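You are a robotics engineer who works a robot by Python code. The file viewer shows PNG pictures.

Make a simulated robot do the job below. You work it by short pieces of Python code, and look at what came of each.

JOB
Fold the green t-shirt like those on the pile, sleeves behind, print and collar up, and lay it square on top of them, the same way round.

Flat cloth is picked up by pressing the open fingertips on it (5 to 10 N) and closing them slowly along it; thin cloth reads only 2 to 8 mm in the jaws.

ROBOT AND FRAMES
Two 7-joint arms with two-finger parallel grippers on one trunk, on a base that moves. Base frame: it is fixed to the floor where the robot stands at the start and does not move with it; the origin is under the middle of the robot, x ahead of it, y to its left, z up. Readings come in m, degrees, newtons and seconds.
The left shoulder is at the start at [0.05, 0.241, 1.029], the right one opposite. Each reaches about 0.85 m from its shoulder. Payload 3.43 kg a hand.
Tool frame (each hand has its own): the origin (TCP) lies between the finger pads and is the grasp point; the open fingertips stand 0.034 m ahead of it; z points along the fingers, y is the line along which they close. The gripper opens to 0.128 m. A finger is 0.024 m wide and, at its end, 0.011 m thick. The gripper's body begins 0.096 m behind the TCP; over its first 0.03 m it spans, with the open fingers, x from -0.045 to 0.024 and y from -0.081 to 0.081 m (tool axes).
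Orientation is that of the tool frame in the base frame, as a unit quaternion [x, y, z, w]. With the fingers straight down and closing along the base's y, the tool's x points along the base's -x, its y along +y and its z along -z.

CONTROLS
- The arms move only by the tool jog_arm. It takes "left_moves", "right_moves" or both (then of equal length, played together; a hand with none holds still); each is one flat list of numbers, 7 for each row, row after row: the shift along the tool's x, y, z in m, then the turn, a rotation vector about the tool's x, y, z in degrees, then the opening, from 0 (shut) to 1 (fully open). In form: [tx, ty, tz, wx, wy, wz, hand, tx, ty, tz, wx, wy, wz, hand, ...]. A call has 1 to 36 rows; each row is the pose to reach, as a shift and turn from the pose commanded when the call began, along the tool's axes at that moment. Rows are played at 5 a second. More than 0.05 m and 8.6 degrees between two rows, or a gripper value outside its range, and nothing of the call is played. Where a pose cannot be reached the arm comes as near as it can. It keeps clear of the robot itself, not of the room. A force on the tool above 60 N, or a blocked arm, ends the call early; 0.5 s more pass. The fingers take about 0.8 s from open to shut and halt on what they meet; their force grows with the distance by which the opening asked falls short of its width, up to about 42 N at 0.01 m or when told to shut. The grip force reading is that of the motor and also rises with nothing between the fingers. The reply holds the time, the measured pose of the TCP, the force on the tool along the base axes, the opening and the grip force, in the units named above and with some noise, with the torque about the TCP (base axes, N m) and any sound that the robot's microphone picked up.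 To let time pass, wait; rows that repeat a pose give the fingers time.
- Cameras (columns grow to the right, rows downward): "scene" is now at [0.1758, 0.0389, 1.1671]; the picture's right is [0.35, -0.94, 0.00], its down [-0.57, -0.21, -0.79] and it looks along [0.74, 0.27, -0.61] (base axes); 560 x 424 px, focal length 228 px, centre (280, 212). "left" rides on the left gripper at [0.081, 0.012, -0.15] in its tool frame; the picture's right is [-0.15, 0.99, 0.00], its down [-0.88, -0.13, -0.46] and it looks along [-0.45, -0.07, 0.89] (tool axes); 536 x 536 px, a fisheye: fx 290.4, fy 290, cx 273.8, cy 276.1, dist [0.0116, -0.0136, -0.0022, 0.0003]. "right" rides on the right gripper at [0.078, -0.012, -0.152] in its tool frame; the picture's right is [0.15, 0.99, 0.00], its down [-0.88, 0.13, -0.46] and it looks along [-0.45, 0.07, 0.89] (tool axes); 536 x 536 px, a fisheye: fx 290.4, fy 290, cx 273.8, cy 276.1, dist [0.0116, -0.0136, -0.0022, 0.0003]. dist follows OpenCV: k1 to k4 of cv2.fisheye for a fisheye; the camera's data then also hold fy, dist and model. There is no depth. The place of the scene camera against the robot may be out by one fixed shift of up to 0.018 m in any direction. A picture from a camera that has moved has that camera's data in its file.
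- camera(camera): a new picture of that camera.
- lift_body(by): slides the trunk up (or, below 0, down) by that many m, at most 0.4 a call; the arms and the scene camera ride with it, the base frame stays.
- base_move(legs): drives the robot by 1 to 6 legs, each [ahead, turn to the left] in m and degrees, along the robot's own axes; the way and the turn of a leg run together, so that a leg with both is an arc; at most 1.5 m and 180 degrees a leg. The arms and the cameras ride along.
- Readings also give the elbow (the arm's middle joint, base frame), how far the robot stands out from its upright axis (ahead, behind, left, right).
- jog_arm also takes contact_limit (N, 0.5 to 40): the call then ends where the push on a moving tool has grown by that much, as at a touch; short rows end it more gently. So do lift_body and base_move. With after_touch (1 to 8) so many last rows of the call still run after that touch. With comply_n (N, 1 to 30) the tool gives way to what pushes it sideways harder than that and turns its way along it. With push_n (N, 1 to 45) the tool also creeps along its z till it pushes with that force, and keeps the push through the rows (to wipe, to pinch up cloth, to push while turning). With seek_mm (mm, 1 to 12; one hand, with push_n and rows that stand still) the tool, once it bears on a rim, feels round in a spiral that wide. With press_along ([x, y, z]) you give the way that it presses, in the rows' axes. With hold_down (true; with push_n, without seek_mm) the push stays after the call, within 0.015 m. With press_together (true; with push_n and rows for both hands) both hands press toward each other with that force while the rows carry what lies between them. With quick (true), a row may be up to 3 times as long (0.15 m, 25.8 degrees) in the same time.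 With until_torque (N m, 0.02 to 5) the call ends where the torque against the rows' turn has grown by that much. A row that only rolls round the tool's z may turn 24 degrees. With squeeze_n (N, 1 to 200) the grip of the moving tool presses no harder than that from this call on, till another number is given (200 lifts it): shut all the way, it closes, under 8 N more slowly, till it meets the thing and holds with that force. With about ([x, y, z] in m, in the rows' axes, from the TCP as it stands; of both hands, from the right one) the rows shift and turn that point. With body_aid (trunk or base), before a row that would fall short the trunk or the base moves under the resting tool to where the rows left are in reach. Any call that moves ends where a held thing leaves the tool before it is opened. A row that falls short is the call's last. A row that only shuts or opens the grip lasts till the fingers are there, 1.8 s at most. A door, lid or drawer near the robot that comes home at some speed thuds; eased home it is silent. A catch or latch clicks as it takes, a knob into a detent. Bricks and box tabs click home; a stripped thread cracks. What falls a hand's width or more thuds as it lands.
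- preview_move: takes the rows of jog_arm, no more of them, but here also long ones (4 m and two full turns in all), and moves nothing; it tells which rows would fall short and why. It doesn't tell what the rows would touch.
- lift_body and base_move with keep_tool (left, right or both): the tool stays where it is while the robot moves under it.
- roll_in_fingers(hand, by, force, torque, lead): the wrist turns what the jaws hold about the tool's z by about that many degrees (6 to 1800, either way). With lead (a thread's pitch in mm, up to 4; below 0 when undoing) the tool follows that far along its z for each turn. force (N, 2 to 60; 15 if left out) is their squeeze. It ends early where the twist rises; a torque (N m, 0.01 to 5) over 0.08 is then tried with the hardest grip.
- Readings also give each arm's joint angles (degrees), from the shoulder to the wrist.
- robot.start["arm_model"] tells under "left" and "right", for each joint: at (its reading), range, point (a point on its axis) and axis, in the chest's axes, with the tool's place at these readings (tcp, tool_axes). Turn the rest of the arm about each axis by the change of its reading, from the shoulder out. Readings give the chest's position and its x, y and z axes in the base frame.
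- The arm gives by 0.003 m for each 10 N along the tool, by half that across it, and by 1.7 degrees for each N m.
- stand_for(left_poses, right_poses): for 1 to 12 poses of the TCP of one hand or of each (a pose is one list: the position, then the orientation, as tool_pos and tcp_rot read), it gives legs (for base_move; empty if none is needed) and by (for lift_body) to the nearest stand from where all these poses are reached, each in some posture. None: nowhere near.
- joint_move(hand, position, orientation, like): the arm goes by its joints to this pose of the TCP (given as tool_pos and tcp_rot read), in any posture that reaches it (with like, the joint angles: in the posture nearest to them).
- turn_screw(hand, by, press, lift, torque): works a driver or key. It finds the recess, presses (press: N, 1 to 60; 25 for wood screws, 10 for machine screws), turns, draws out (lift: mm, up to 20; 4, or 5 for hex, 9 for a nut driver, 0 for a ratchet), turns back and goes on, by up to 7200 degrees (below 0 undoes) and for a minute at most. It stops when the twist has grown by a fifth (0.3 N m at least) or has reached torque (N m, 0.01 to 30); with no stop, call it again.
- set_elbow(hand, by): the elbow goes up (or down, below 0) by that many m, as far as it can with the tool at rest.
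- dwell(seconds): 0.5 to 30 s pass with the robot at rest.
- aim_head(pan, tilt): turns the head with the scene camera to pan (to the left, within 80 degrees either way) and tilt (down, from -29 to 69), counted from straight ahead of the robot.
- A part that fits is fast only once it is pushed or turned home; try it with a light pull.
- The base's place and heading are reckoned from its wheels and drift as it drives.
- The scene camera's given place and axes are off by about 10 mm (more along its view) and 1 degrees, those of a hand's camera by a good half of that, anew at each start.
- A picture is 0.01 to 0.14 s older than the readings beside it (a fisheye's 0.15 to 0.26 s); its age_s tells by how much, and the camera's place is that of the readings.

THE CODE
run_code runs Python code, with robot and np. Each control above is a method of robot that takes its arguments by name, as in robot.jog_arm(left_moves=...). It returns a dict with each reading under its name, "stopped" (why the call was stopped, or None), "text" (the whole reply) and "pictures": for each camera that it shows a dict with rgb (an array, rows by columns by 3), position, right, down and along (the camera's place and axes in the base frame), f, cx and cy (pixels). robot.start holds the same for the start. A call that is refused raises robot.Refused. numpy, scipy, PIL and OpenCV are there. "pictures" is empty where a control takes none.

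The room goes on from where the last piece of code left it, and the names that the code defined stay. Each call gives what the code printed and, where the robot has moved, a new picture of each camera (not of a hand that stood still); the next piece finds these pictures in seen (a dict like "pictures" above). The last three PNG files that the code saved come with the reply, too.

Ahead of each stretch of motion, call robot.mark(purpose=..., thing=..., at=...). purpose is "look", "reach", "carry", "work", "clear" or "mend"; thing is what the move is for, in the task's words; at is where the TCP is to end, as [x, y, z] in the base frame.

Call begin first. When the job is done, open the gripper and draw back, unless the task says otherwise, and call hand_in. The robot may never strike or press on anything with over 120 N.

Request:
begin()

```text
The code runs in /workdir/runs/start0.
time_s: 0.0
left_tool_pos: [0.3272, 0.2951, 1.076]
left_tcp_rot: [0.0, 1.0, 0.0, 0.0]
left_wrist_force: [0.0, 0.0, 0.0]
left_wrist_torque: [0.0, 0.0, 0.0]
left_width: 0.128
left_grip_force: 0.0
left_joint angles: [-8.4, 130.0, 42.2, 105.8, -42.5, 102.2, -140.3]
left_elbow: [0.095, 0.47, 1.234]
right_tool_pos: [0.3711, -0.0336, 1.0588]
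right_tcp_rot: [0.0, 1.0, 0.0, 0.0]
right_wrist_force: [0.0, 0.0, 0.0]
right_wrist_torque: [0.0, 0.0, 0.0]
right_width: 0.128
right_grip_force: 0.1
right_joint angles: [114.0, 14.1, -69.4, 88.3, -65.0, 115.2, -95.8]
right_elbow: [0.326, -0.298, 1.159]
trunk travel left (down, up): [-0.2, 0.201]
robot x, y, heading: [-0.0007, 0.003, 0.1]
stands out: [0.42, 0.28, 0.54, 0.36]
chest position: [-0.0, 0.0, 1.0288]
chest axes: [[1.0, 0.0, 0.0], [0.0, 1.0, 0.0], [0.0, 0.0, 1.0]]
head pan, tilt: [20.2, 37.6]
at 0 s; pictures: scene, right, left
```

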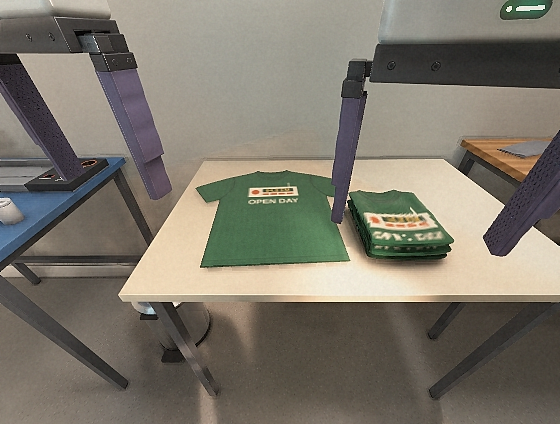

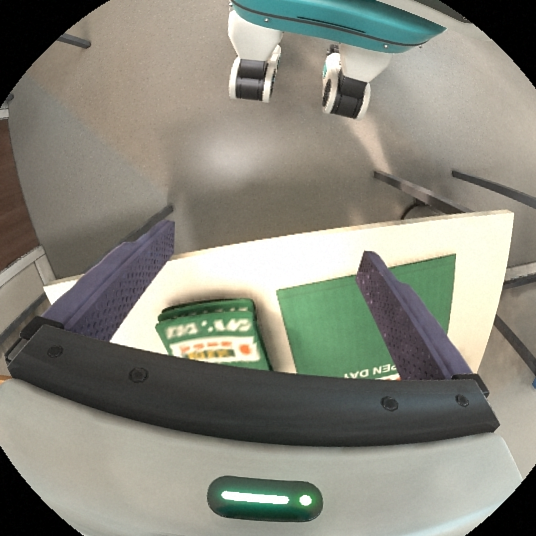

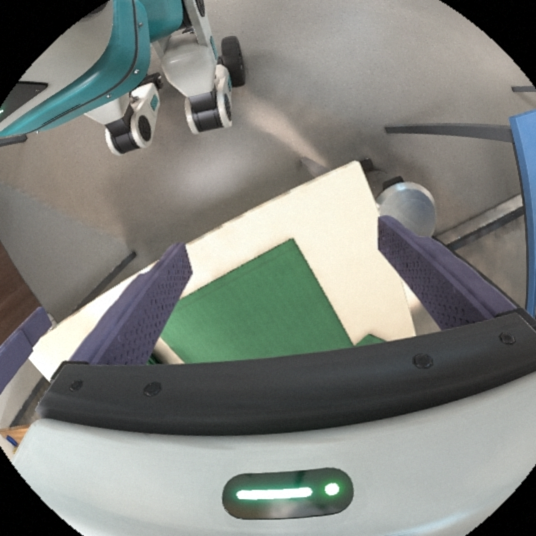

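```python
from PIL import Image
import cv2, json
s=robot.start
for k,v in s.items():
    if k not in('pictures',): print(k, str(v)[:1500])
for c,p in s['pictures'].items():
    print(c,{k:v for k,v in p.items() if k!='rgb'})
im=Image.fromarray(s['pictures']['scene']['rgb'])
im.crop((170,140,480,300)).resize((1550,800),Image.LANCZOS).save('a.png')
im=Image.fromarray(s['pictures']['right']['rgb'])
im.crop((130,220,480,400)).resize((1400,720),Image.LANCZOS).save('b.png')
```

```text
stopped None
text time_s: 0.0
left_tool_pos: [0.3272, 0.2951, 1.076]
left_tcp_rot: [0.0, 1.0, 0.0, 0.0]
left_wrist_force: [0.0, 0.0, 0.0]
left_wrist_torque: [0.0, 0.0, 0.0]
left_width: 0.128
left_grip_force: 0.0
left_joint angles: [-8.4, 130.0, 42.2, 105.8, -42.5, 102.2, -140.3]
left_elbow: [0.095, 0.47, 1.234]
right_tool_pos: [0.3711, -0.0336, 1.0588]
right_tcp_rot: [0.0, 1.0, 0.0, 0.0]
right_wrist_force: [0.0, 0.0, 0.0]
right_wrist_torque: [0.0, 0.0, 0.0]
right_width: 0.128
right_grip_force: 0.1
right_joint angles: [114.0, 14.1, -69.4, 88.3, -65.0, 115.2, -95.8]
right_elbow: [0.326, -0.298, 1.159]
trunk travel left (down, up): [-0.2, 0.201]
robot x, y, heading: [-0.0007, 0.003, 0.1]
stands out: [0.42, 0.28, 0.54, 0.36]
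chest position: [-0.0, 0.0, 1.0288]
chest axes: [[1.0, 0.0, 0.0], [0.0, 1.0, 0.0], [0.0, 0.0, 1.0]]
head pan, tilt: [20.2, 37.6]
time_s 0.0
left_tool_pos [0.3272, 0.2951, 1.076]
left_tcp_rot [0.0, 1.0, 0.0, 0.0]
left_wrist_force [0.0, 0.0, 0.0]
left_wrist_torque [0.0, 0.0, 0.0]
left_width 0.128
left_grip_force 0.0
left_joint angles [-8.4, 130.0, 42.2, 105.8, -42.5, 102.2, -140.3]
left_elbow [0.095, 0.47, 1.234]
right_tool_pos [0.3711, -0.0336, 1.0588]
right_tcp_rot [0.0, 1.0, 0.0, 0.0]
right_wrist_force [0.0, 0.0, 0.0]
right_wrist_torque [0.0, 0.0, 0.0]
right_width 0.128
right_grip_force 0.1
right_joint angles [114.0, 14.1, -69.4, 88.3, -65.0, 115.2, -95.8]
right_elbow [0.326, -0.298, 1.159]
trunk travel left (down, up) [-0.2, 0.201]
robot x, y, heading [-0.0007, 0.003, 0.1]
stands out [0.42, 0.28, 0.54, 0.36]
chest position [-0.0, 0.0, 1.0288]
chest axes [[1.0, 0.0, 0.0], [0.0, 1.0, 0.0], [0.0, 0.0, 1.0]]
head pan, tilt [20.2, 37.6]
arm_model {'left': {'at': [-8.41, 129.99, 42.22, 105.83, -42.49, 102.24, -140.26], 'range': [[-66.0, 170.0], [-23.0, 147.0], [-147.0, 147.0], [2.0, 144.0], [-164.0, 164.0], [-115.0, 115.0], [-172.0, 172.0]], 'point': [[0.05, 0.1768, 0.0], [0.05, 0.2412, 0.0], [0.0587, 0.3124, 0.0591], [0.0953, 0.47, 0.2051], [0.1737, 0.4225, 0.2399], [0.327, 0.2951, 0.2832], [0.327, 0.2951, 0.2282]], 'axis': [[0.0, -1.0, 0.0], [0.9893, 0.0, -0.1462], [-0.094, -0.7662, -0.6357], [0.5817, 0.4759, -0.6596], [-0.7517, 0.6244, -0.2124], [0.6389, 0.7693, 0.0006], [-0.0007, -0.0002, 1.0]], 'slides': [False, False, False, False, False, False, False], 'tcp': [0.3272, 0.2951, 0.0472], 'tool_axes': [[-1.0, -0.0006, -0.0007], [-0.0006, 1.0, 0.0002], [0.0007, 0.0002, -1.0]]}, 'right': {'at': [114.04, 14.06, -69.43, 88.26, -65.02, 115.16, -95.83], 'range': [[-66.0, 170.0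], [-23.0, 147.0], [-147.0, 147.0], [2.0, 144.0], [-164.0, 164.0], [-115.0, 115.0], [-172.0, 172.0]], 'point': [[0.05, -0.1767, 0.0], [0.05, -0.2411, 0.0], [0.1324, -0.2637, 0.0367], [0.3259, -0.2983, 0.1308], [0.3524, -0.2173, 0.1792], [0.3711, -0.0336, 0.266], [0.3711, -0.0336, 0.211]], 'axis': [[0.0, -1.0, 0.0], [0.4073, 0.0, -0.9133], [0.8859, -0.243, 0.3951], [-0.4593, -0.3408, 0.8203], [0.0916, 0.9004, 0.4254], [-0.9949, 0.1013, -0.0002], [0.0002, 0.0001, -1.0]], 'slides': [False, False, False, False, False, False, False], 'tcp': [0.3711, -0.0336, 0.03], 'tool_axes': [[-1.0, -0.0003, -0.0002], [-0.0003, 1.0, 0.0001], [0.0002, 0.0001, -1.0]]}}
scene {'position': array([0.1758, 0.0389, 1.1671]), 'right': array([ 0.3453, -0.9385,  0.    ]), 'down': array([-0.573 , -0.2108, -0.792 ]), 'along': array([ 0.7433,  0.2735, -0.6106]), 'f': 227.9, 'cx': 280.0, 'cy': 212.0, 'age_s': 0.133}
right {'position': array([ 0.2936, -0.045 ,  1.2109]), 'right': array([-1.473e-01,  9.891e-01, -5.000e-04]), 'down': array([0.8798, 0.1313, 0.4568]), 'along': array([ 0.4518,  0.0668, -0.8896]), 'f': 290.4, 'cx': 273.8, 'cy': 276.1, 'fy': 290.0, 'dist': array([ 0.0116, -0.0136, -0.0022,  0.0003]), 'model': 'fisheye', 'age_s': 0.259}
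left {'position': array([0.2463, 0.3064, 1.2262]), 'right': array([ 0.1457,  0.9893, -0.    ]), 'down': array([ 0.8798, -0.1294,  0.4574]), 'along': array([ 0.4524, -0.0667, -0.8892]), 'f': 290.4, 'cx': 273.8, 'cy': 276.1, 'fy': 290.0, 'dist': array([ 0.0116, -0.0136, -0.0022,  0.0003]), 'model': 'fisheye', 'age_s': 0.164}
at 0 s; pictures: a.png, b.png
```

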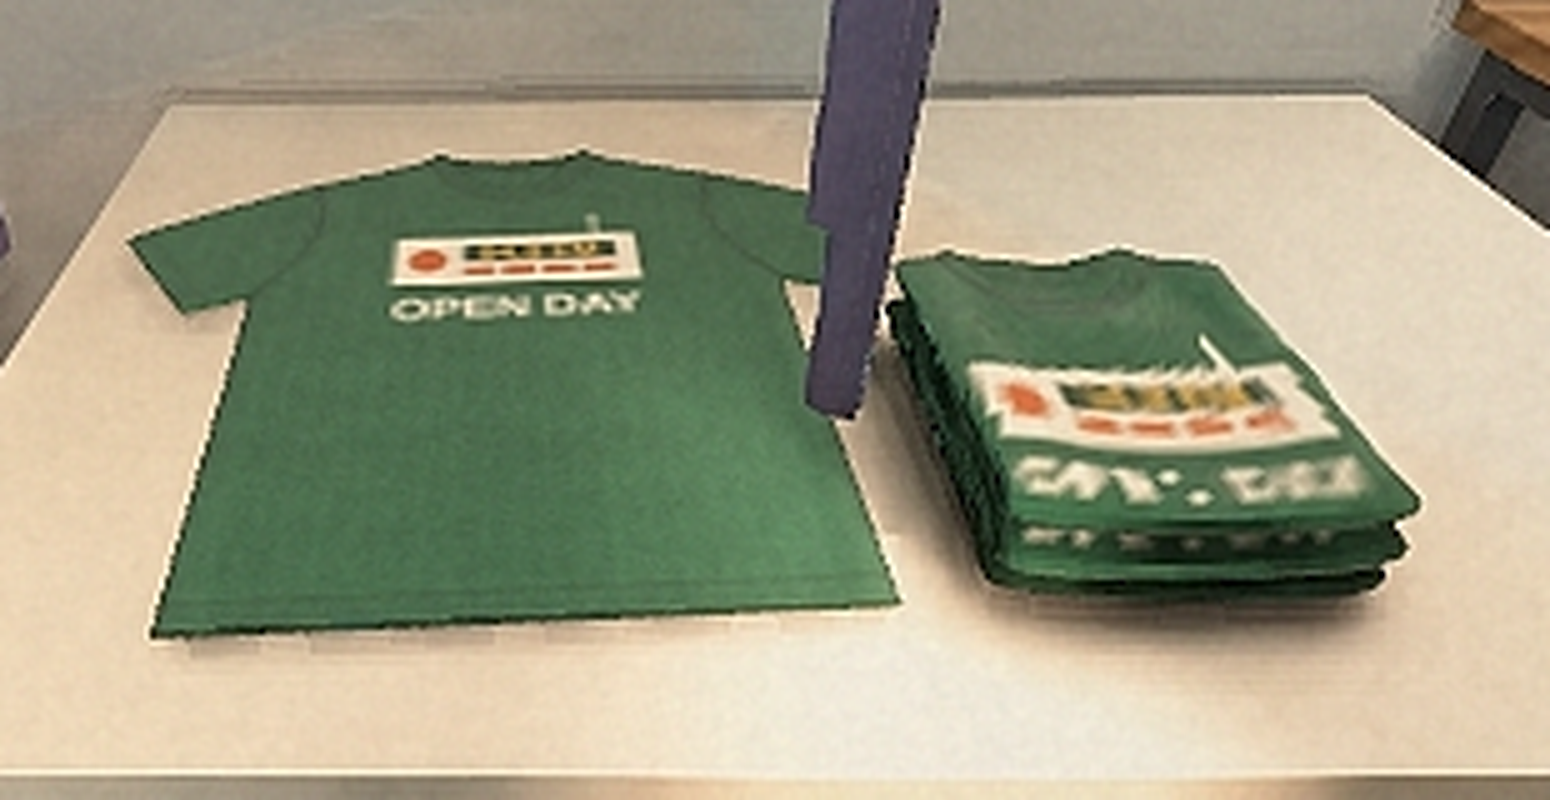

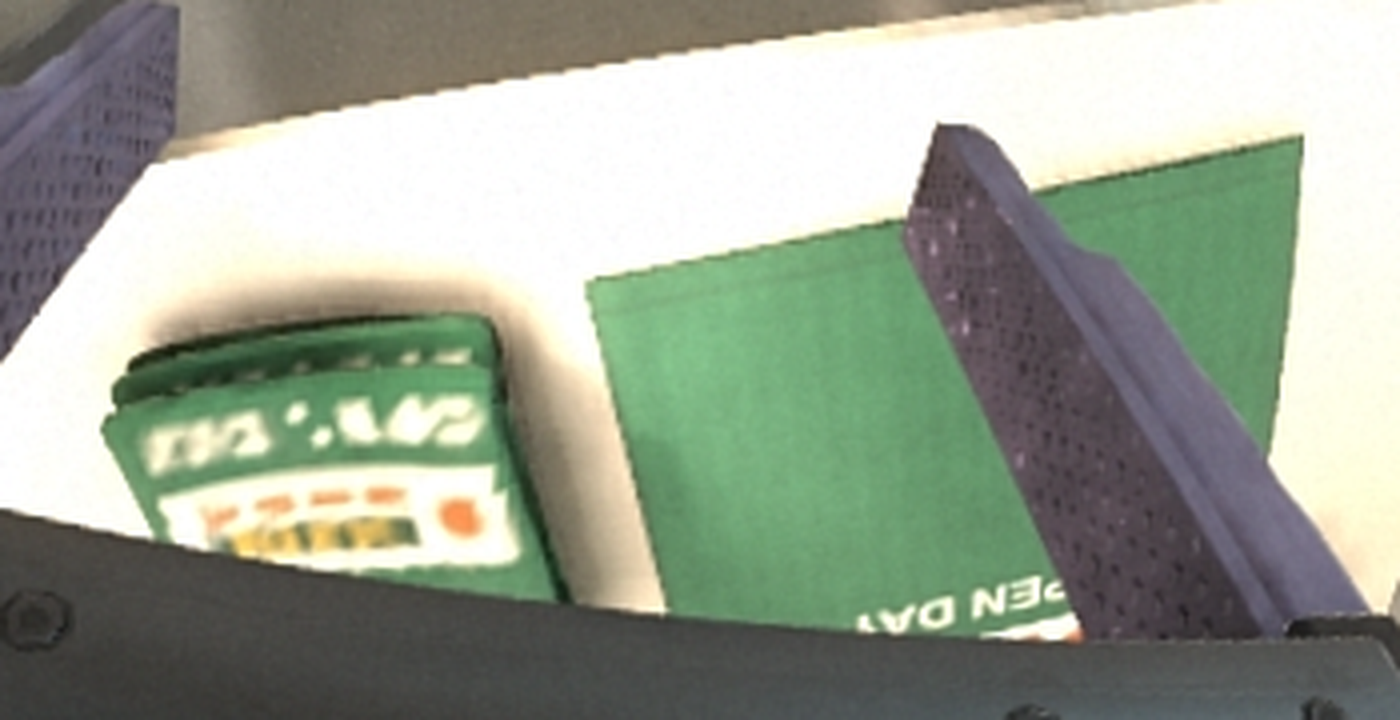

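```python
def ray(p,u,v):
    if p.get('model')=='fisheye':
        K=np.array([[p['f'],0,p['cx']],[0,p['fy'],p['cy']],[0,0,1.]])
        x,y=cv2.fisheye.undistortPoints(np.array([[[u,v]]],float),K,np.array(p['dist'],float))[0,0]
    else:
        x=(u-p['cx'])/p['f'];y=(v-p['cy'])/p['f']
    d=x*np.array(p['right'])+y*np.array(p['down'])+np.array(p['along'])
    return np.array(p['position']),d/np.linalg.norm(d)
def onz(p,u,v,z):
    o,d=ray(p,u,v);return o+d*(z-o[2])/d[2]
def proj(p,P):
    P=np.atleast_2d(np.array(P,float))-p['position']
    x=P@p['right'];y=P@p['down'];z=P@p['along']
    if p.get('model')=='fisheye':
        r=np.hypot(x,y)+1e-12;th=np.arctan2(r,z);k=p['dist']
        td=th*(1+k[0]*th**2+k[1]*th**4+k[2]*th**6+k[3]*th**8)
        return np.stack([p['cx']+p['f']*td*x/r,p['cy']+p['fy']*td*y/r],1)
    return np.stack([p['cx']+p['f']*x/z,p['cy']+p['f']*y/z],1)
def tri(obs):
    A=np.zeros((3,3));b=np.zeros(3);rs=[]
    for p,u,v in obs:
        o,d=ray(p,u,v);M=np.eye(3)-np.outer(d,d);A+=M;b+=M@o;rs.append((M,o))
    P=np.linalg.solve(A,b)
    return P,[round(float(np.linalg.norm(M@(P-o))),4) for M,o in rs]
np.set_printoptions(precision=4,suppress=True)
S,Rr,L=[s['pictures'][k] for k in('scene','right','left')]
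print('hemL',tri([(S,170+152/5-.5,140+637/5-.5),(Rr,130+1303/4-.5,220+135/4-.5),(L,292.5,238)]))
print('hemL hands',tri([(Rr,130+1303/4-.5,220+135/4-.5),(L,292.5,238)]))
print('hemR',tri([(S,170+901/5-.5,140+603/5-.5),(Rr,130+586/4-.5,220+281/4-.5)]))
print('tab corner',tri([(S,119,295),(Rr,513,212),(L,359,161)]))
def zoom(p,box,k,name):
    Image.fromarray(p['rgb']).crop(box).resize(((box[2]-box[0])*k,(box[3]-box[1])*k),Image.BICUBIC).save(name)
zoom(L,(140,140,440,380),4,'a.png')
zoom(S,(330,170,470,280),10,'b.png')
```

```text
hemL (array([0.415 , 0.3135, 0.772 ]), [0.0018, 0.0041, 0.0033])
hemL hands (array([0.4145, 0.3137, 0.7742]), [0.0035, 0.0035])
hemR (array([0.5538, 0.0028, 0.7585]), [0.0066, 0.0066])
tab corner (array([0.3034, 0.4342, 0.7641]), [0.0083, 0.0065, 0.0067])
at 0 s; pictures: a.png, b.png
```

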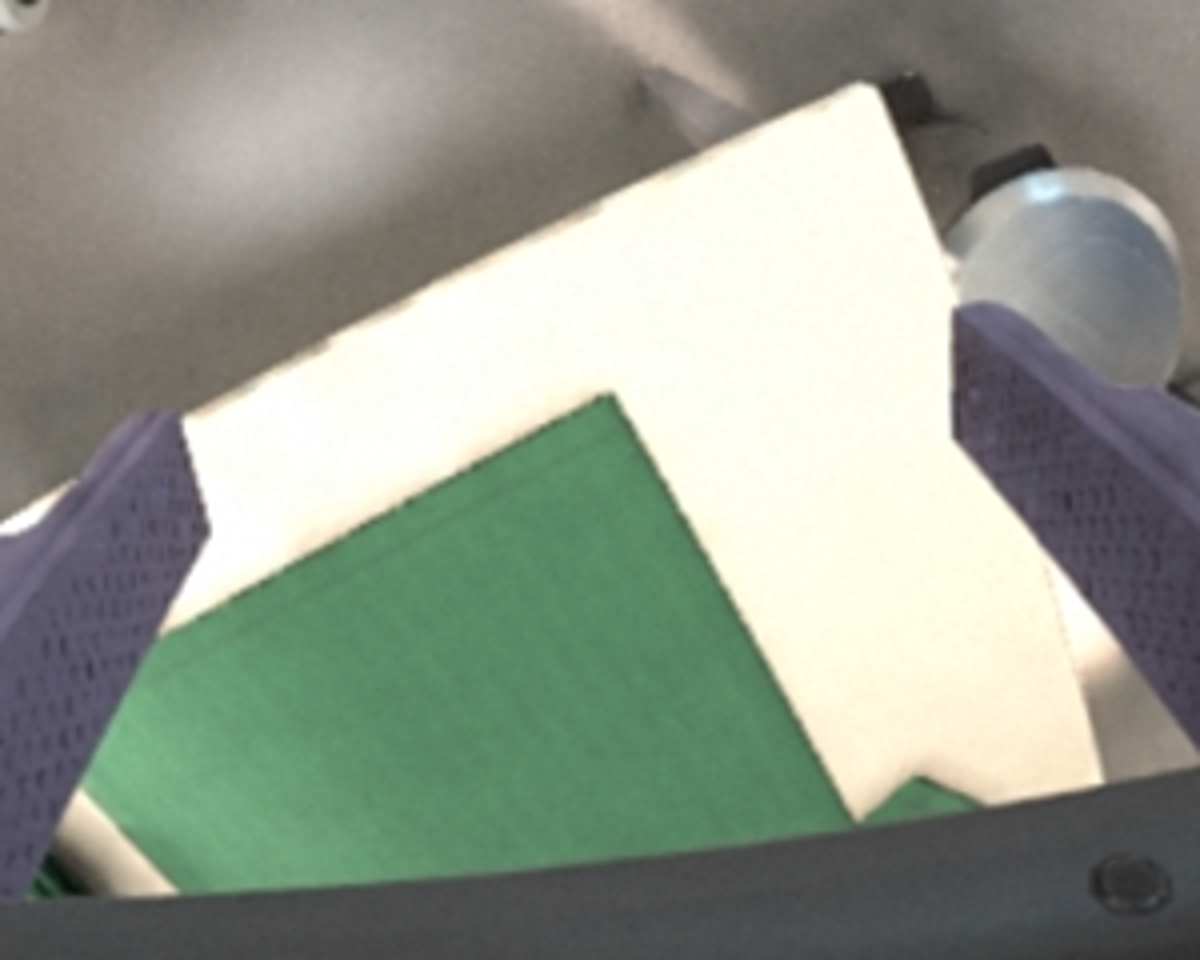

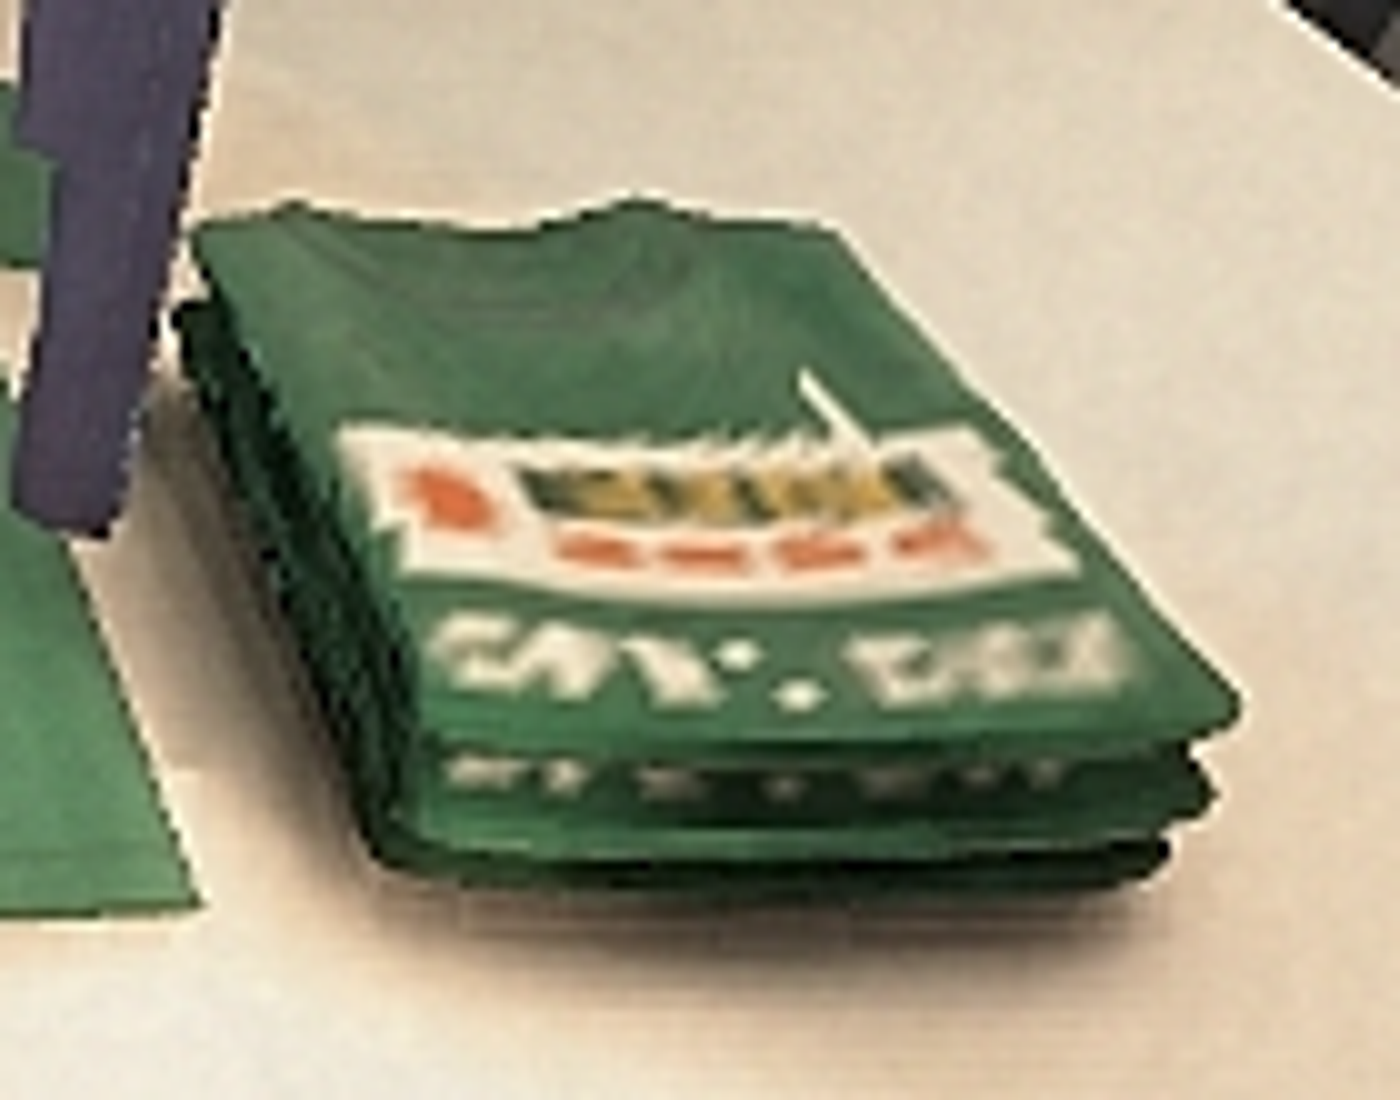

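```python
ZT=0.767
def topview(p,z,c=(0.65,0.1),ang=20,half=(0.55,0.4),res=0.0008,name=None,grid=0.05):
    # image right = table "right" dir, up = table "forward"
    a=np.radians(ang);fw=np.array([np.cos(a),np.sin(a)]);rt=np.array([np.sin(a),-np.cos(a)])
    W=int(2*half[0]/res);H=int(2*half[1]/res)
    uu,vv=np.meshgrid((np.arange(W)-W/2)*res,(H/2-np.arange(H))*res)
    P=np.stack([c[0]+uu*rt[0]+vv*fw[0],c[1]+uu*rt[1]+vv*fw[1],np.full_like(uu,z)],-1).reshape(-1,3)
    q=proj(p,P).reshape(H,W,2).astype(np.float32)
    im=cv2.remap(p['rgb'],q[...,0],q[...,1],cv2.INTER_CUBIC)
    if grid:
        ov=im.copy()
        for g in np.arange(-20,21)*grid:
            x=int(W/2+g/res);y=int(H/2-g/res)
            if 0<=x<W: cv2.line(ov,(x,0),(x,H),(0,0,255),1);cv2.putText(im,'%.2f'%g,(x+2,12),0,0.4,(255,0,0),1);cv2.putText(ov,'%.2f'%g,(x+2,12),0,0.4,(255,0,0),1)
            if 0<=y<H: cv2.line(ov,(0,y),(W,y),(0,0,255),1);cv2.putText(im,'%.2f'%g,(2,y-2),0,0.4,(255,0,0),1);cv2.putText(ov,'%.2f'%g,(2,y-2),0,0.4,(255,0,0),1)
        im=cv2.addWeighted(im,.7,ov,.3,0)
    if name: Image.fromarray(im).save(name)
    return im
topview(S,ZT,name='a.png');topview(Rr,ZT,name='b.png');topview(L,ZT,name='c.png');
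pts=dict(hemL=(152,637),hemR=(901,603),pitL=(247,299),pitR=(785,281),slvLlo=(187,316),slvLhi=(128,242),colL=(442,155),colR=(585,151),shL=(322,186),shR=(706,173))
for k,(u,v) in pts.items(): print(k,onz(S,170+u/5-.5,140+v/5-.5,ZT))
for uv in [(119,295),(204,160),(443,158.5),(559,294)]: print(onz(S,*uv,ZT))
print('pile',tri([(S,330+1240/10-.5,170+710/10-.5),(Rr,130+104/4-.5,220+420/4-.5)]),tri([(S,330+455/10-.5,170+500/10-.5),(Rr,130+460/4-.5,220+517/4-.5)]),tri([(S,330+795/10-.5,170+695/10-.5),(Rr,130+295/4-.5,220+417/4-.5)]))
```

```text
hemL [0.4174 0.3148 0.767 ]
hemR [0.5503 0.0091 0.767 ]
pitL [0.658  0.4181 0.767 ]
pitR [0.7931 0.109  0.767 ]
slvLlo [0.6296 0.4424 0.767 ]
slvLhi [0.6886 0.529  0.767 ]
colL [0.8743 0.3845 0.767 ]
colR [0.9176 0.2856 0.767 ]
shL [0.8008 0.4456 0.767 ]
shR [0.9153 0.1911 0.767 ]
[0.3052 0.4215 0.767 ]
[0.8821 0.6295 0.767 ]
[ 1.2355 -0.2892  0.767 ]
[ 0.6046 -0.3861  0.767 ]
pile (array([ 0.618 , -0.1956,  0.8274]), [0.012, 0.012]) (array([ 0.6631, -0.0387,  0.805 ]), [0.0083, 0.0083]) (array([ 0.6177, -0.1152,  0.8047]), [0.0103, 0.0103])
at 0 s; pictures: a.png, b.png, c.png
```

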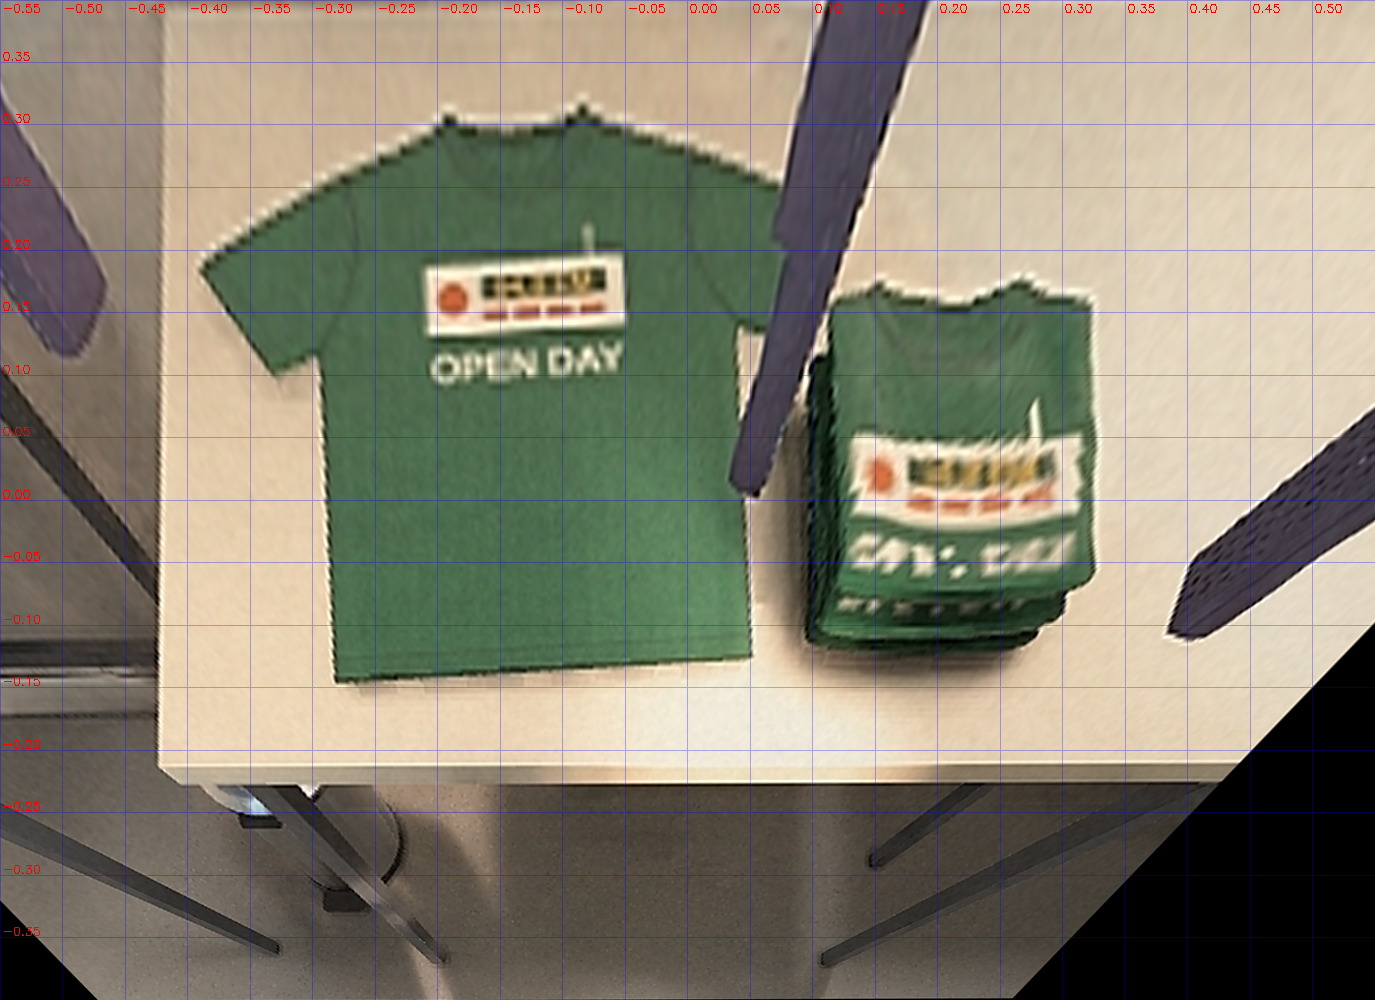

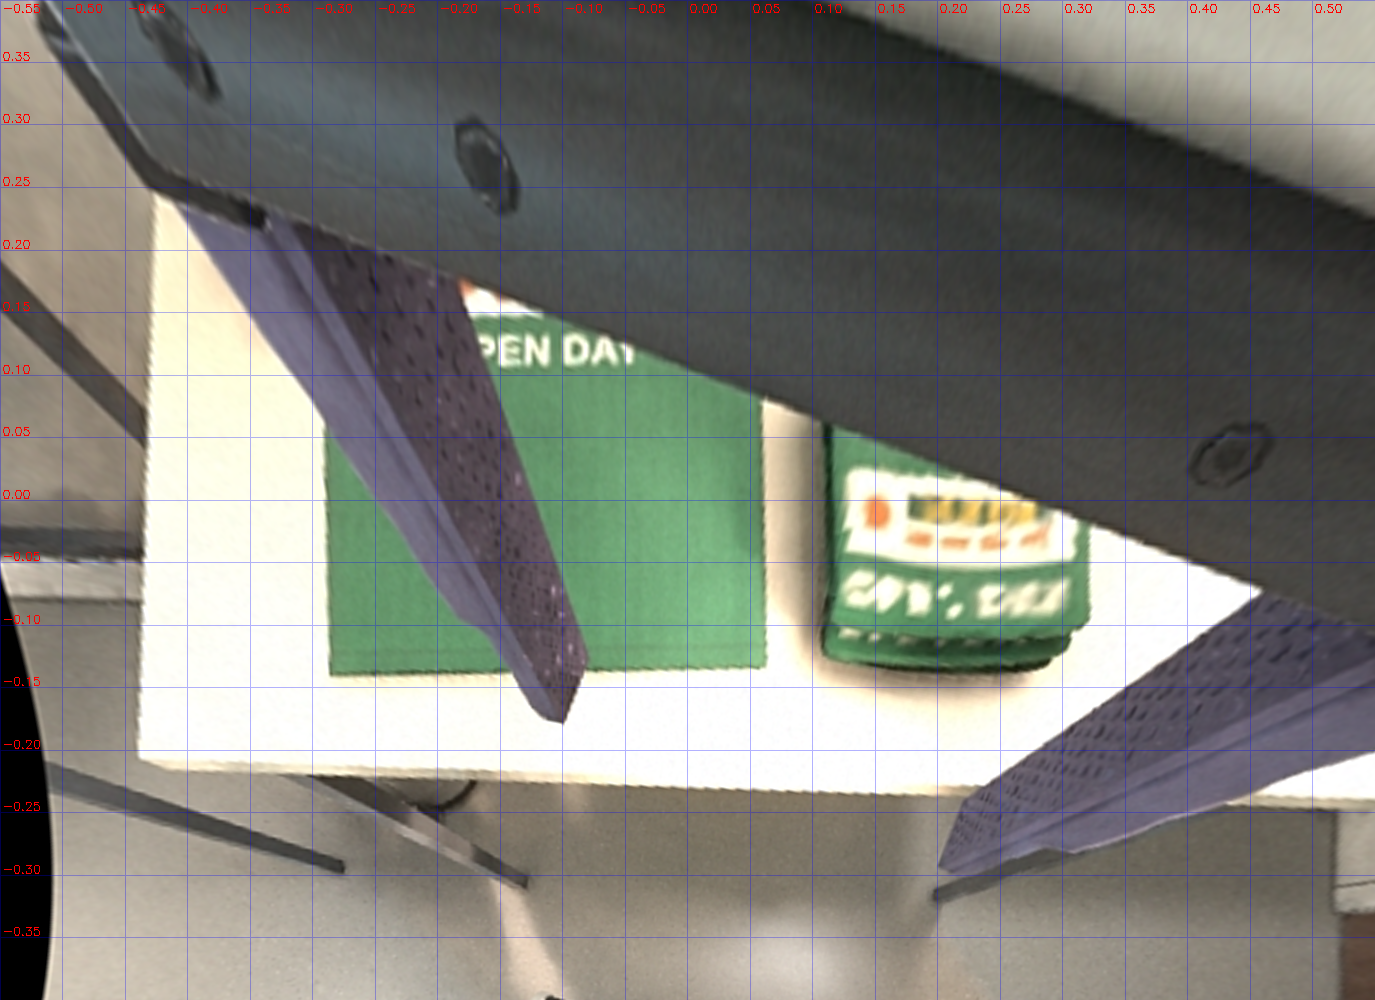

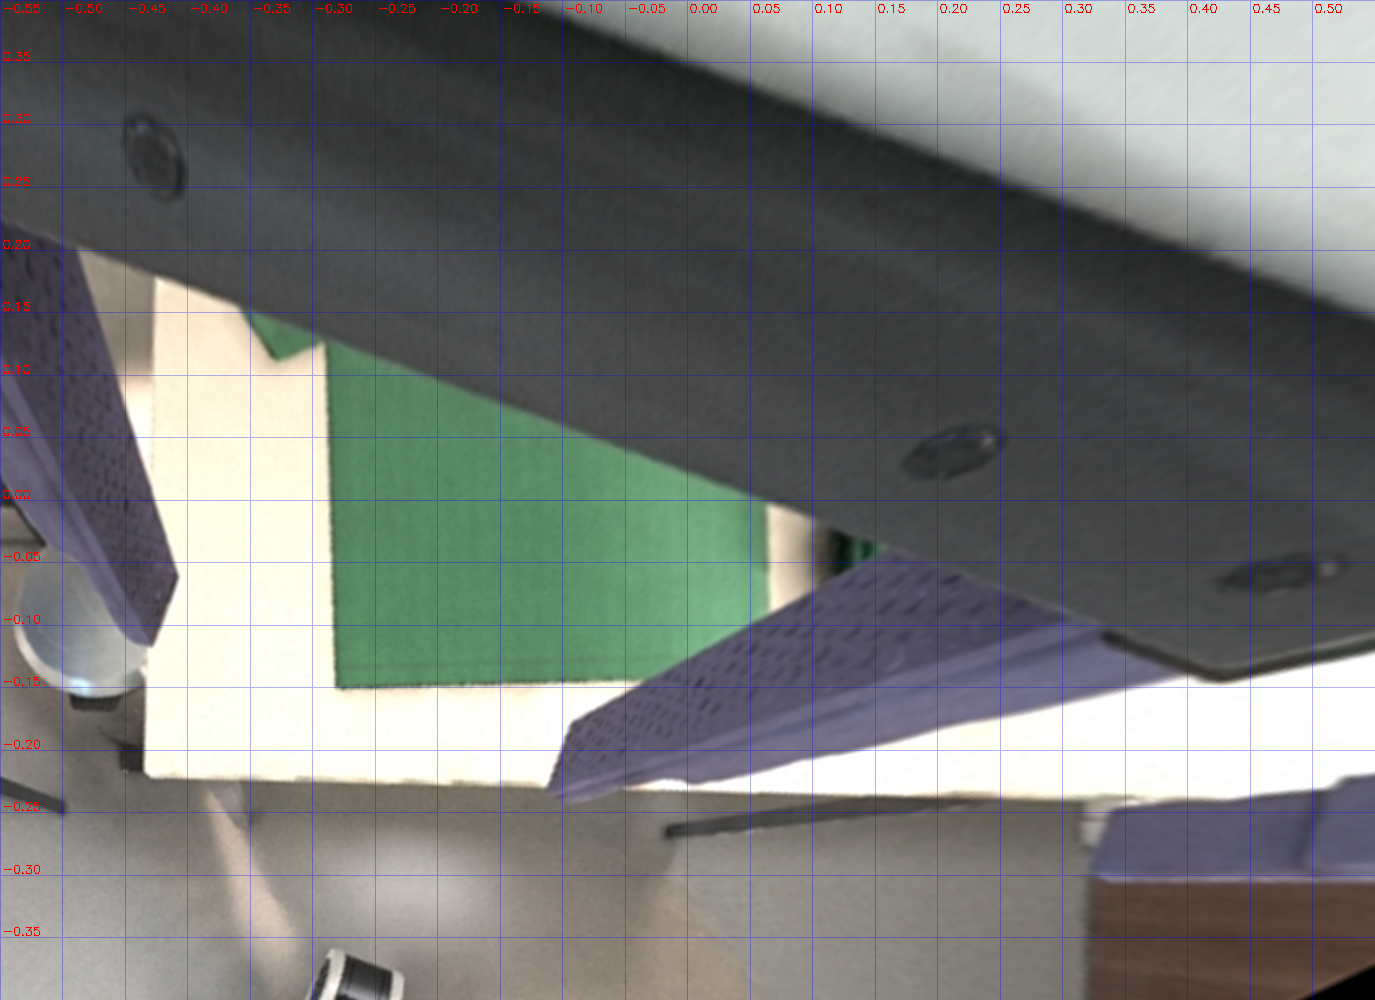

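```python
zoom(L,(0,0,300,180),4,'a.png'); zoom(Rr,(190,0,490,180),4,'b.png')
print(tri([(Rr,250,85),(L,130,135)]),tri([(Rr,345,100),(L,208,115)]))
from scipy.spatial.transform import Rotation as Rot
from scipy.optimize import least_squares
AM=s['arm_model']
def fk(h,q):
    m=AM[h];R=np.eye(3);t=np.zeros(3);pts=[]
    for i in range(7):
        a=np.array(m['axis'][i]);p=np.array(m['point'][i]);a=a/np.linalg.norm(a)
        pts.append(R@p+t)
        Ri=Rot.from_rotvec(a*np.radians(q[i]-m['at'][i])).as_matrix()
        t=R@(p-Ri@p)+t;R=R@Ri
    return R@np.array(m['tcp'])+t,R@np.array(m['tool_axes']).T,np.array(pts)
print(fk('left',AM['left']['at']))
def Rdown(ang):  # fingers down; ang = heading of tool -x
    return Rot.from_euler('z',ang,degrees=True)*Rot.from_quat([0,1,0,0])
def pose(p,R): return list(map(float,p))+list(map(float,R.as_quat()))
A0=22.0
ev=np.array([np.cos(np.radians(A0)),np.sin(np.radians(A0)),0]);eu=np.array([ev[1],-ev[0],0]);ez=np.array([0,0,1.])
O=np.array([0.481,0.157,ZT])
def W(u,v,h): return O+u*eu+v*ev+h*ez
far=[pose(W(u,0.40,h+.034),Rdown(A0)) for u,h in[(-.093,0),(.093,0),(.08,.16),(-.08,.16),(-.13,0)]]
near=[pose(W(u,0.025,h+.034),Rdown(A0)) for u,h in[(-.093,0),(.093,0),(.08,.16),(-.08,.16),(-.13,0)]]
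print(robot.stand_for(left_poses=far,right_poses=near))
print(robot.stand_for(left_poses=near,right_poses=far))
```

```text
(array([ 0.1383, -0.137 ,  0.3368]), [0.004, 0.004]) (array([0.1447, 0.1326, 0.372 ]), [0.0004, 0.0004])
(array([0.3272, 0.2951, 0.0472]), array([[-1.    , -0.0006,  0.0007],
       [-0.0006,  1.    ,  0.0002],
       [-0.0007,  0.0002, -1.    ]]), array([[0.05  , 0.1768, 0.    ],
       [0.05  , 0.2412, 0.    ],
       [0.0587, 0.3124, 0.0591],
       [0.0953, 0.47  , 0.2051],
       [0.1737, 0.4225, 0.2399],
       [0.327 , 0.2951, 0.2832],
       [0.327 , 0.2951, 0.2282]]))
{'stopped': None, 'text': 'legs: None\nby: None', 'legs': None, 'by': None, 'pictures': {}}
{'stopped': None, 'text': 'legs: None\nby: None', 'legs': None, 'by': None, 'pictures': {}}
at 0 s; pictures: scene, a.png, b.png
```

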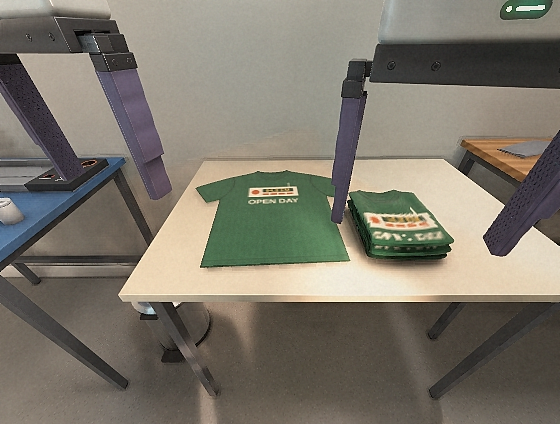

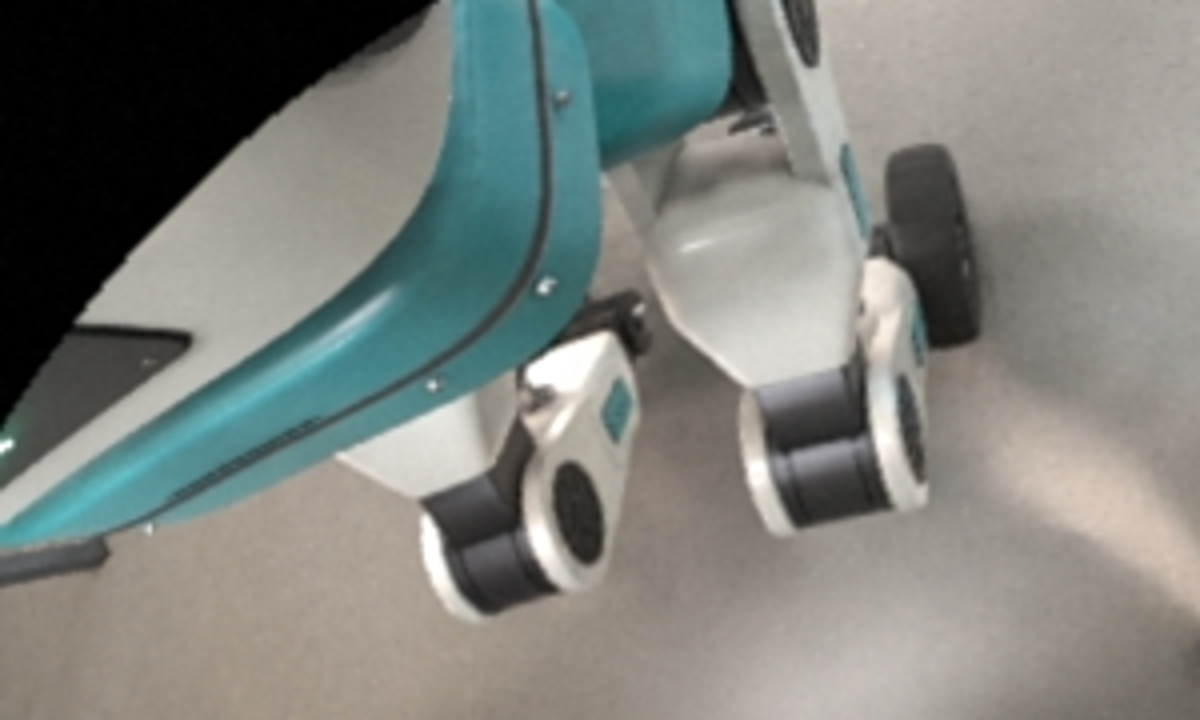

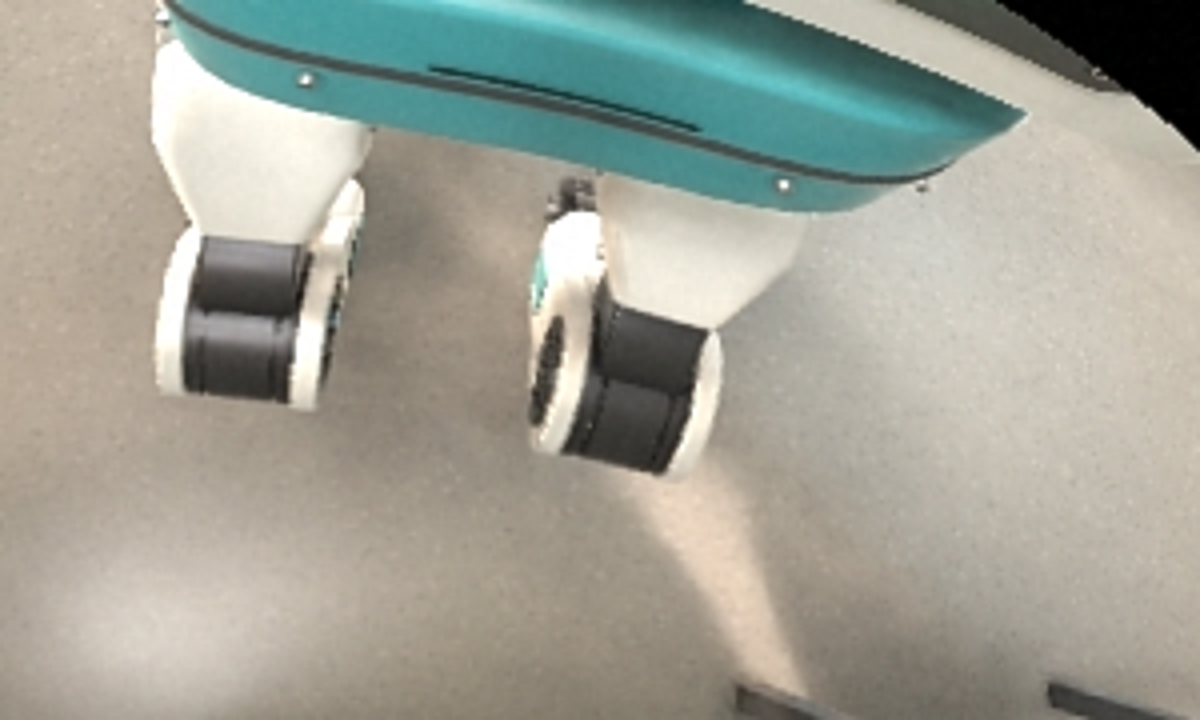

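```python
for a,b in[((150,528),(305,79)),((433,385),(783,185)),((545,287),(922,186))]:
    print(tri([(L,a[0]/4-.4,a[1]/4-.4),(Rr,190+b[0]/4-.4,b[1]/4-.4)]))
print('wheel',onz(L,935/4,245/4,0.12))
print('table leg foot',onz(S,213,394,0),onz(S,433,397,0),'bin',onz(S,185,345,0.0),onz(S,170,358,0.02),onz(S,208,325,0.02))
def ik(h,p,R,q0,reg=0.002,qref=None):
    rg=np.array(AM[h]['range']);q0=np.clip(q0,rg[:,0]+1.1,rg[:,1]-1.1)
    qr=q0 if qref is None else qref
    def f(q):
        t,Rm,_=fk(h,q)
        return np.r_[(t-p)*100,Rot.from_matrix(Rm@R.as_matrix().T).as_rotvec()*20,(q-qr)*reg]
    r=least_squares(f,q0,bounds=(rg[:,0]+1,rg[:,1]-1),max_nfev=60)
    return r.x,np.linalg.norm(r.fun[:3])*10,np.degrees(np.linalg.norm(r.fun[3:6])/20)
def tochest(st,p,R):
    x,y,hd,z=st;Rz=Rot.from_euler('z',-hd,degrees=True)
    return Rz.apply(np.array(p)-[x,y,z]),Rz*R
def stand(u,v,hd,z=1.029):
    p=W(u,v,0);return (p[0],p[1],hd,z)
def test(st,h,ps,q0=None):
    q=np.array(AM[h]['at']) if q0 is None else q0
    for P in ps:
        p,R=tochest(st,P[:3],Rot.from_quat(P[3:]))
        q,e,er=ik(h,p,R,q)
        print(h,np.round(p,3),np.round(q),'err %.1fmm %.1fdeg'%(e,er),'elbow',np.round(fk(h,q)[2][3],2))
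for st in[stand(0.03,-0.33,-15),stand(0.03,-0.33,0)]:
    print(st);test(st,'left',far);test(st,'right',near)
for i in range(5):
    print(i,robot.stand_for(left_poses=far[i:i+1],right_poses=near[i:i+1])['text'])
```

```text
(array([ 0.1236, -0.0809,  0.8185]), [0.0021, 0.0021])
(array([0.1258, 0.08  , 0.8218]), [0.0028, 0.0028])
(array([0.1048, 0.1315, 0.8214]), [0.003, 0.003])
wheel [-0.0762  0.2075  0.12  ]
table leg foot [0.3487 0.3967 0.    ] [ 0.6506 -0.4524  0.    ] bin [0.4641 0.6282 0.    ] [0.3908 0.6457 0.02  ] [0.5761 0.5711 0.02  ]
(np.float64(0.18626752579543748), np.float64(0.005564308535745396), -15, 1.029)
left [ 0.509  0.538 -0.228] [ -58.  128.   29.   61.  -55.   72. -151.] err 0.0mm 0.0deg elbow [0.23 0.48 0.09]
left [ 0.621  0.389 -0.228] [ -65.  146.   35.   57.  -49.   66. -137.] err 16.5mm 5.2deg elbow [0.3  0.41 0.1 ]
left [ 0.613  0.399 -0.068] [ -65.  146.   67.   40.  -70.   97. -139.] err 9.7mm 3.2deg elbow [0.3  0.4  0.11]
left [ 0.517  0.527 -0.068] [ -58.  128.   63.   48.  -75.  102. -150.] err 0.0mm 0.0deg elbow [0.23 0.47 0.1 ]
left [ 0.487  0.567 -0.228] [ -65.  117.   50.   61.  -72.   80. -150.] err 0.0mm 0.0deg elbow [0.19 0.51 0.05]
right [ 0.209  0.312 -0.228] [  89.  -22.  -90.   88.  -93.   72. -107.] err 58.6mm 18.8deg elbow [ 0.33 -0.11 -0.01]
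right [ 0.321  0.163 -0.228] [  94.  -16.  -92.   82.  -86.   87. -119.] err 0.0mm 0.0deg elbow [ 0.34 -0.14  0.02]
right [ 0.314  0.174 -0.068] [ 110.  -20.  -76.   71.  -74.  102. -122.] err 0.0mm 0.0deg elbow [ 0.32 -0.12  0.1 ]
right [ 0.217  0.301 -0.068] [ 133.  -22.  -90.   79.  -49.   67. -119.] err 48.2mm 15.3deg elbow [ 0.26 -0.11  0.19]
right [ 0.187  0.341 -0.228] [  86.  -22.  -90.   89.  -95.   68. -105.] err 75.2mm 23.5deg elbow [ 0.33 -0.11 -0.02]
(np.float64(0.18626752579543748), np.float64(0.005564308535745396), 0, 1.029)
left [ 0.631  0.388 -0.228] [ -65.  146.   35.   57.  -49.   65. -152.] err 20.9mm 6.5deg elbow [0.3 0.4 0.1]
left [ 0.7    0.215 -0.228] [ -65.  146.   49.   75.  -63.   51. -129.] err 77.0mm 20.7deg elbow [0.3 0.4 0.1]
left [ 0.696  0.227 -0.068] [ -65.  146.   72.   63.  -71.   77. -131.] err 59.1mm 19.5deg elbow [0.3  0.4  0.11]
left [ 0.636  0.375 -0.068] [ -65.  146.   68.   44.  -71.   93. -150.] err 19.3mm 6.5deg elbow [0.3  0.4  0.11]
left [ 0.617  0.422 -0.228] [ -65.  146.   30.   53.  -44.   66. -158.] err 14.7mm 4.6deg elbow [0.3  0.41 0.1 ]
right [ 0.283  0.247 -0.228] [  91.  -22.  -90.   79.  -89.   82. -101.] err 23.6mm 7.9deg elbow [ 0.33 -0.11  0.01]
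right [ 0.353  0.075 -0.228] [  94.    1.  -92.   96.  -87.   88. -107.] err 0.0mm 0.0deg elbow [ 0.36 -0.23  0.02]
right [ 0.348  0.087 -0.068] [ 108.   -3.  -78.   86.  -72.  102. -109.] err 0.0mm 0.0deg elbow [ 0.34 -0.21  0.1 ]
right [ 0.288  0.235 -0.068] [ 125.  -22.  -90.   70.  -55.   83. -110.] err 17.2mm 5.8deg elbow [ 0.28 -0.11  0.16]
right [ 0.269  0.281 -0.228] [ 91. -22. -90.  81. -90.  77. -99.] err 39.2mm 12.9deg elbow [ 0.33 -0.11  0.  ]
0 legs: None
by: None
1 legs: [[0.225, 0.0], [0.0, -15.0]]
by: 0.0
2 legs: [[0.0, 45.0], [0.2121, 0.0], [0.0, -75.0]]
by: 0.2
3 legs: None
by: None
4 legs: None
by: None
at 0 s; pictures: scene
```

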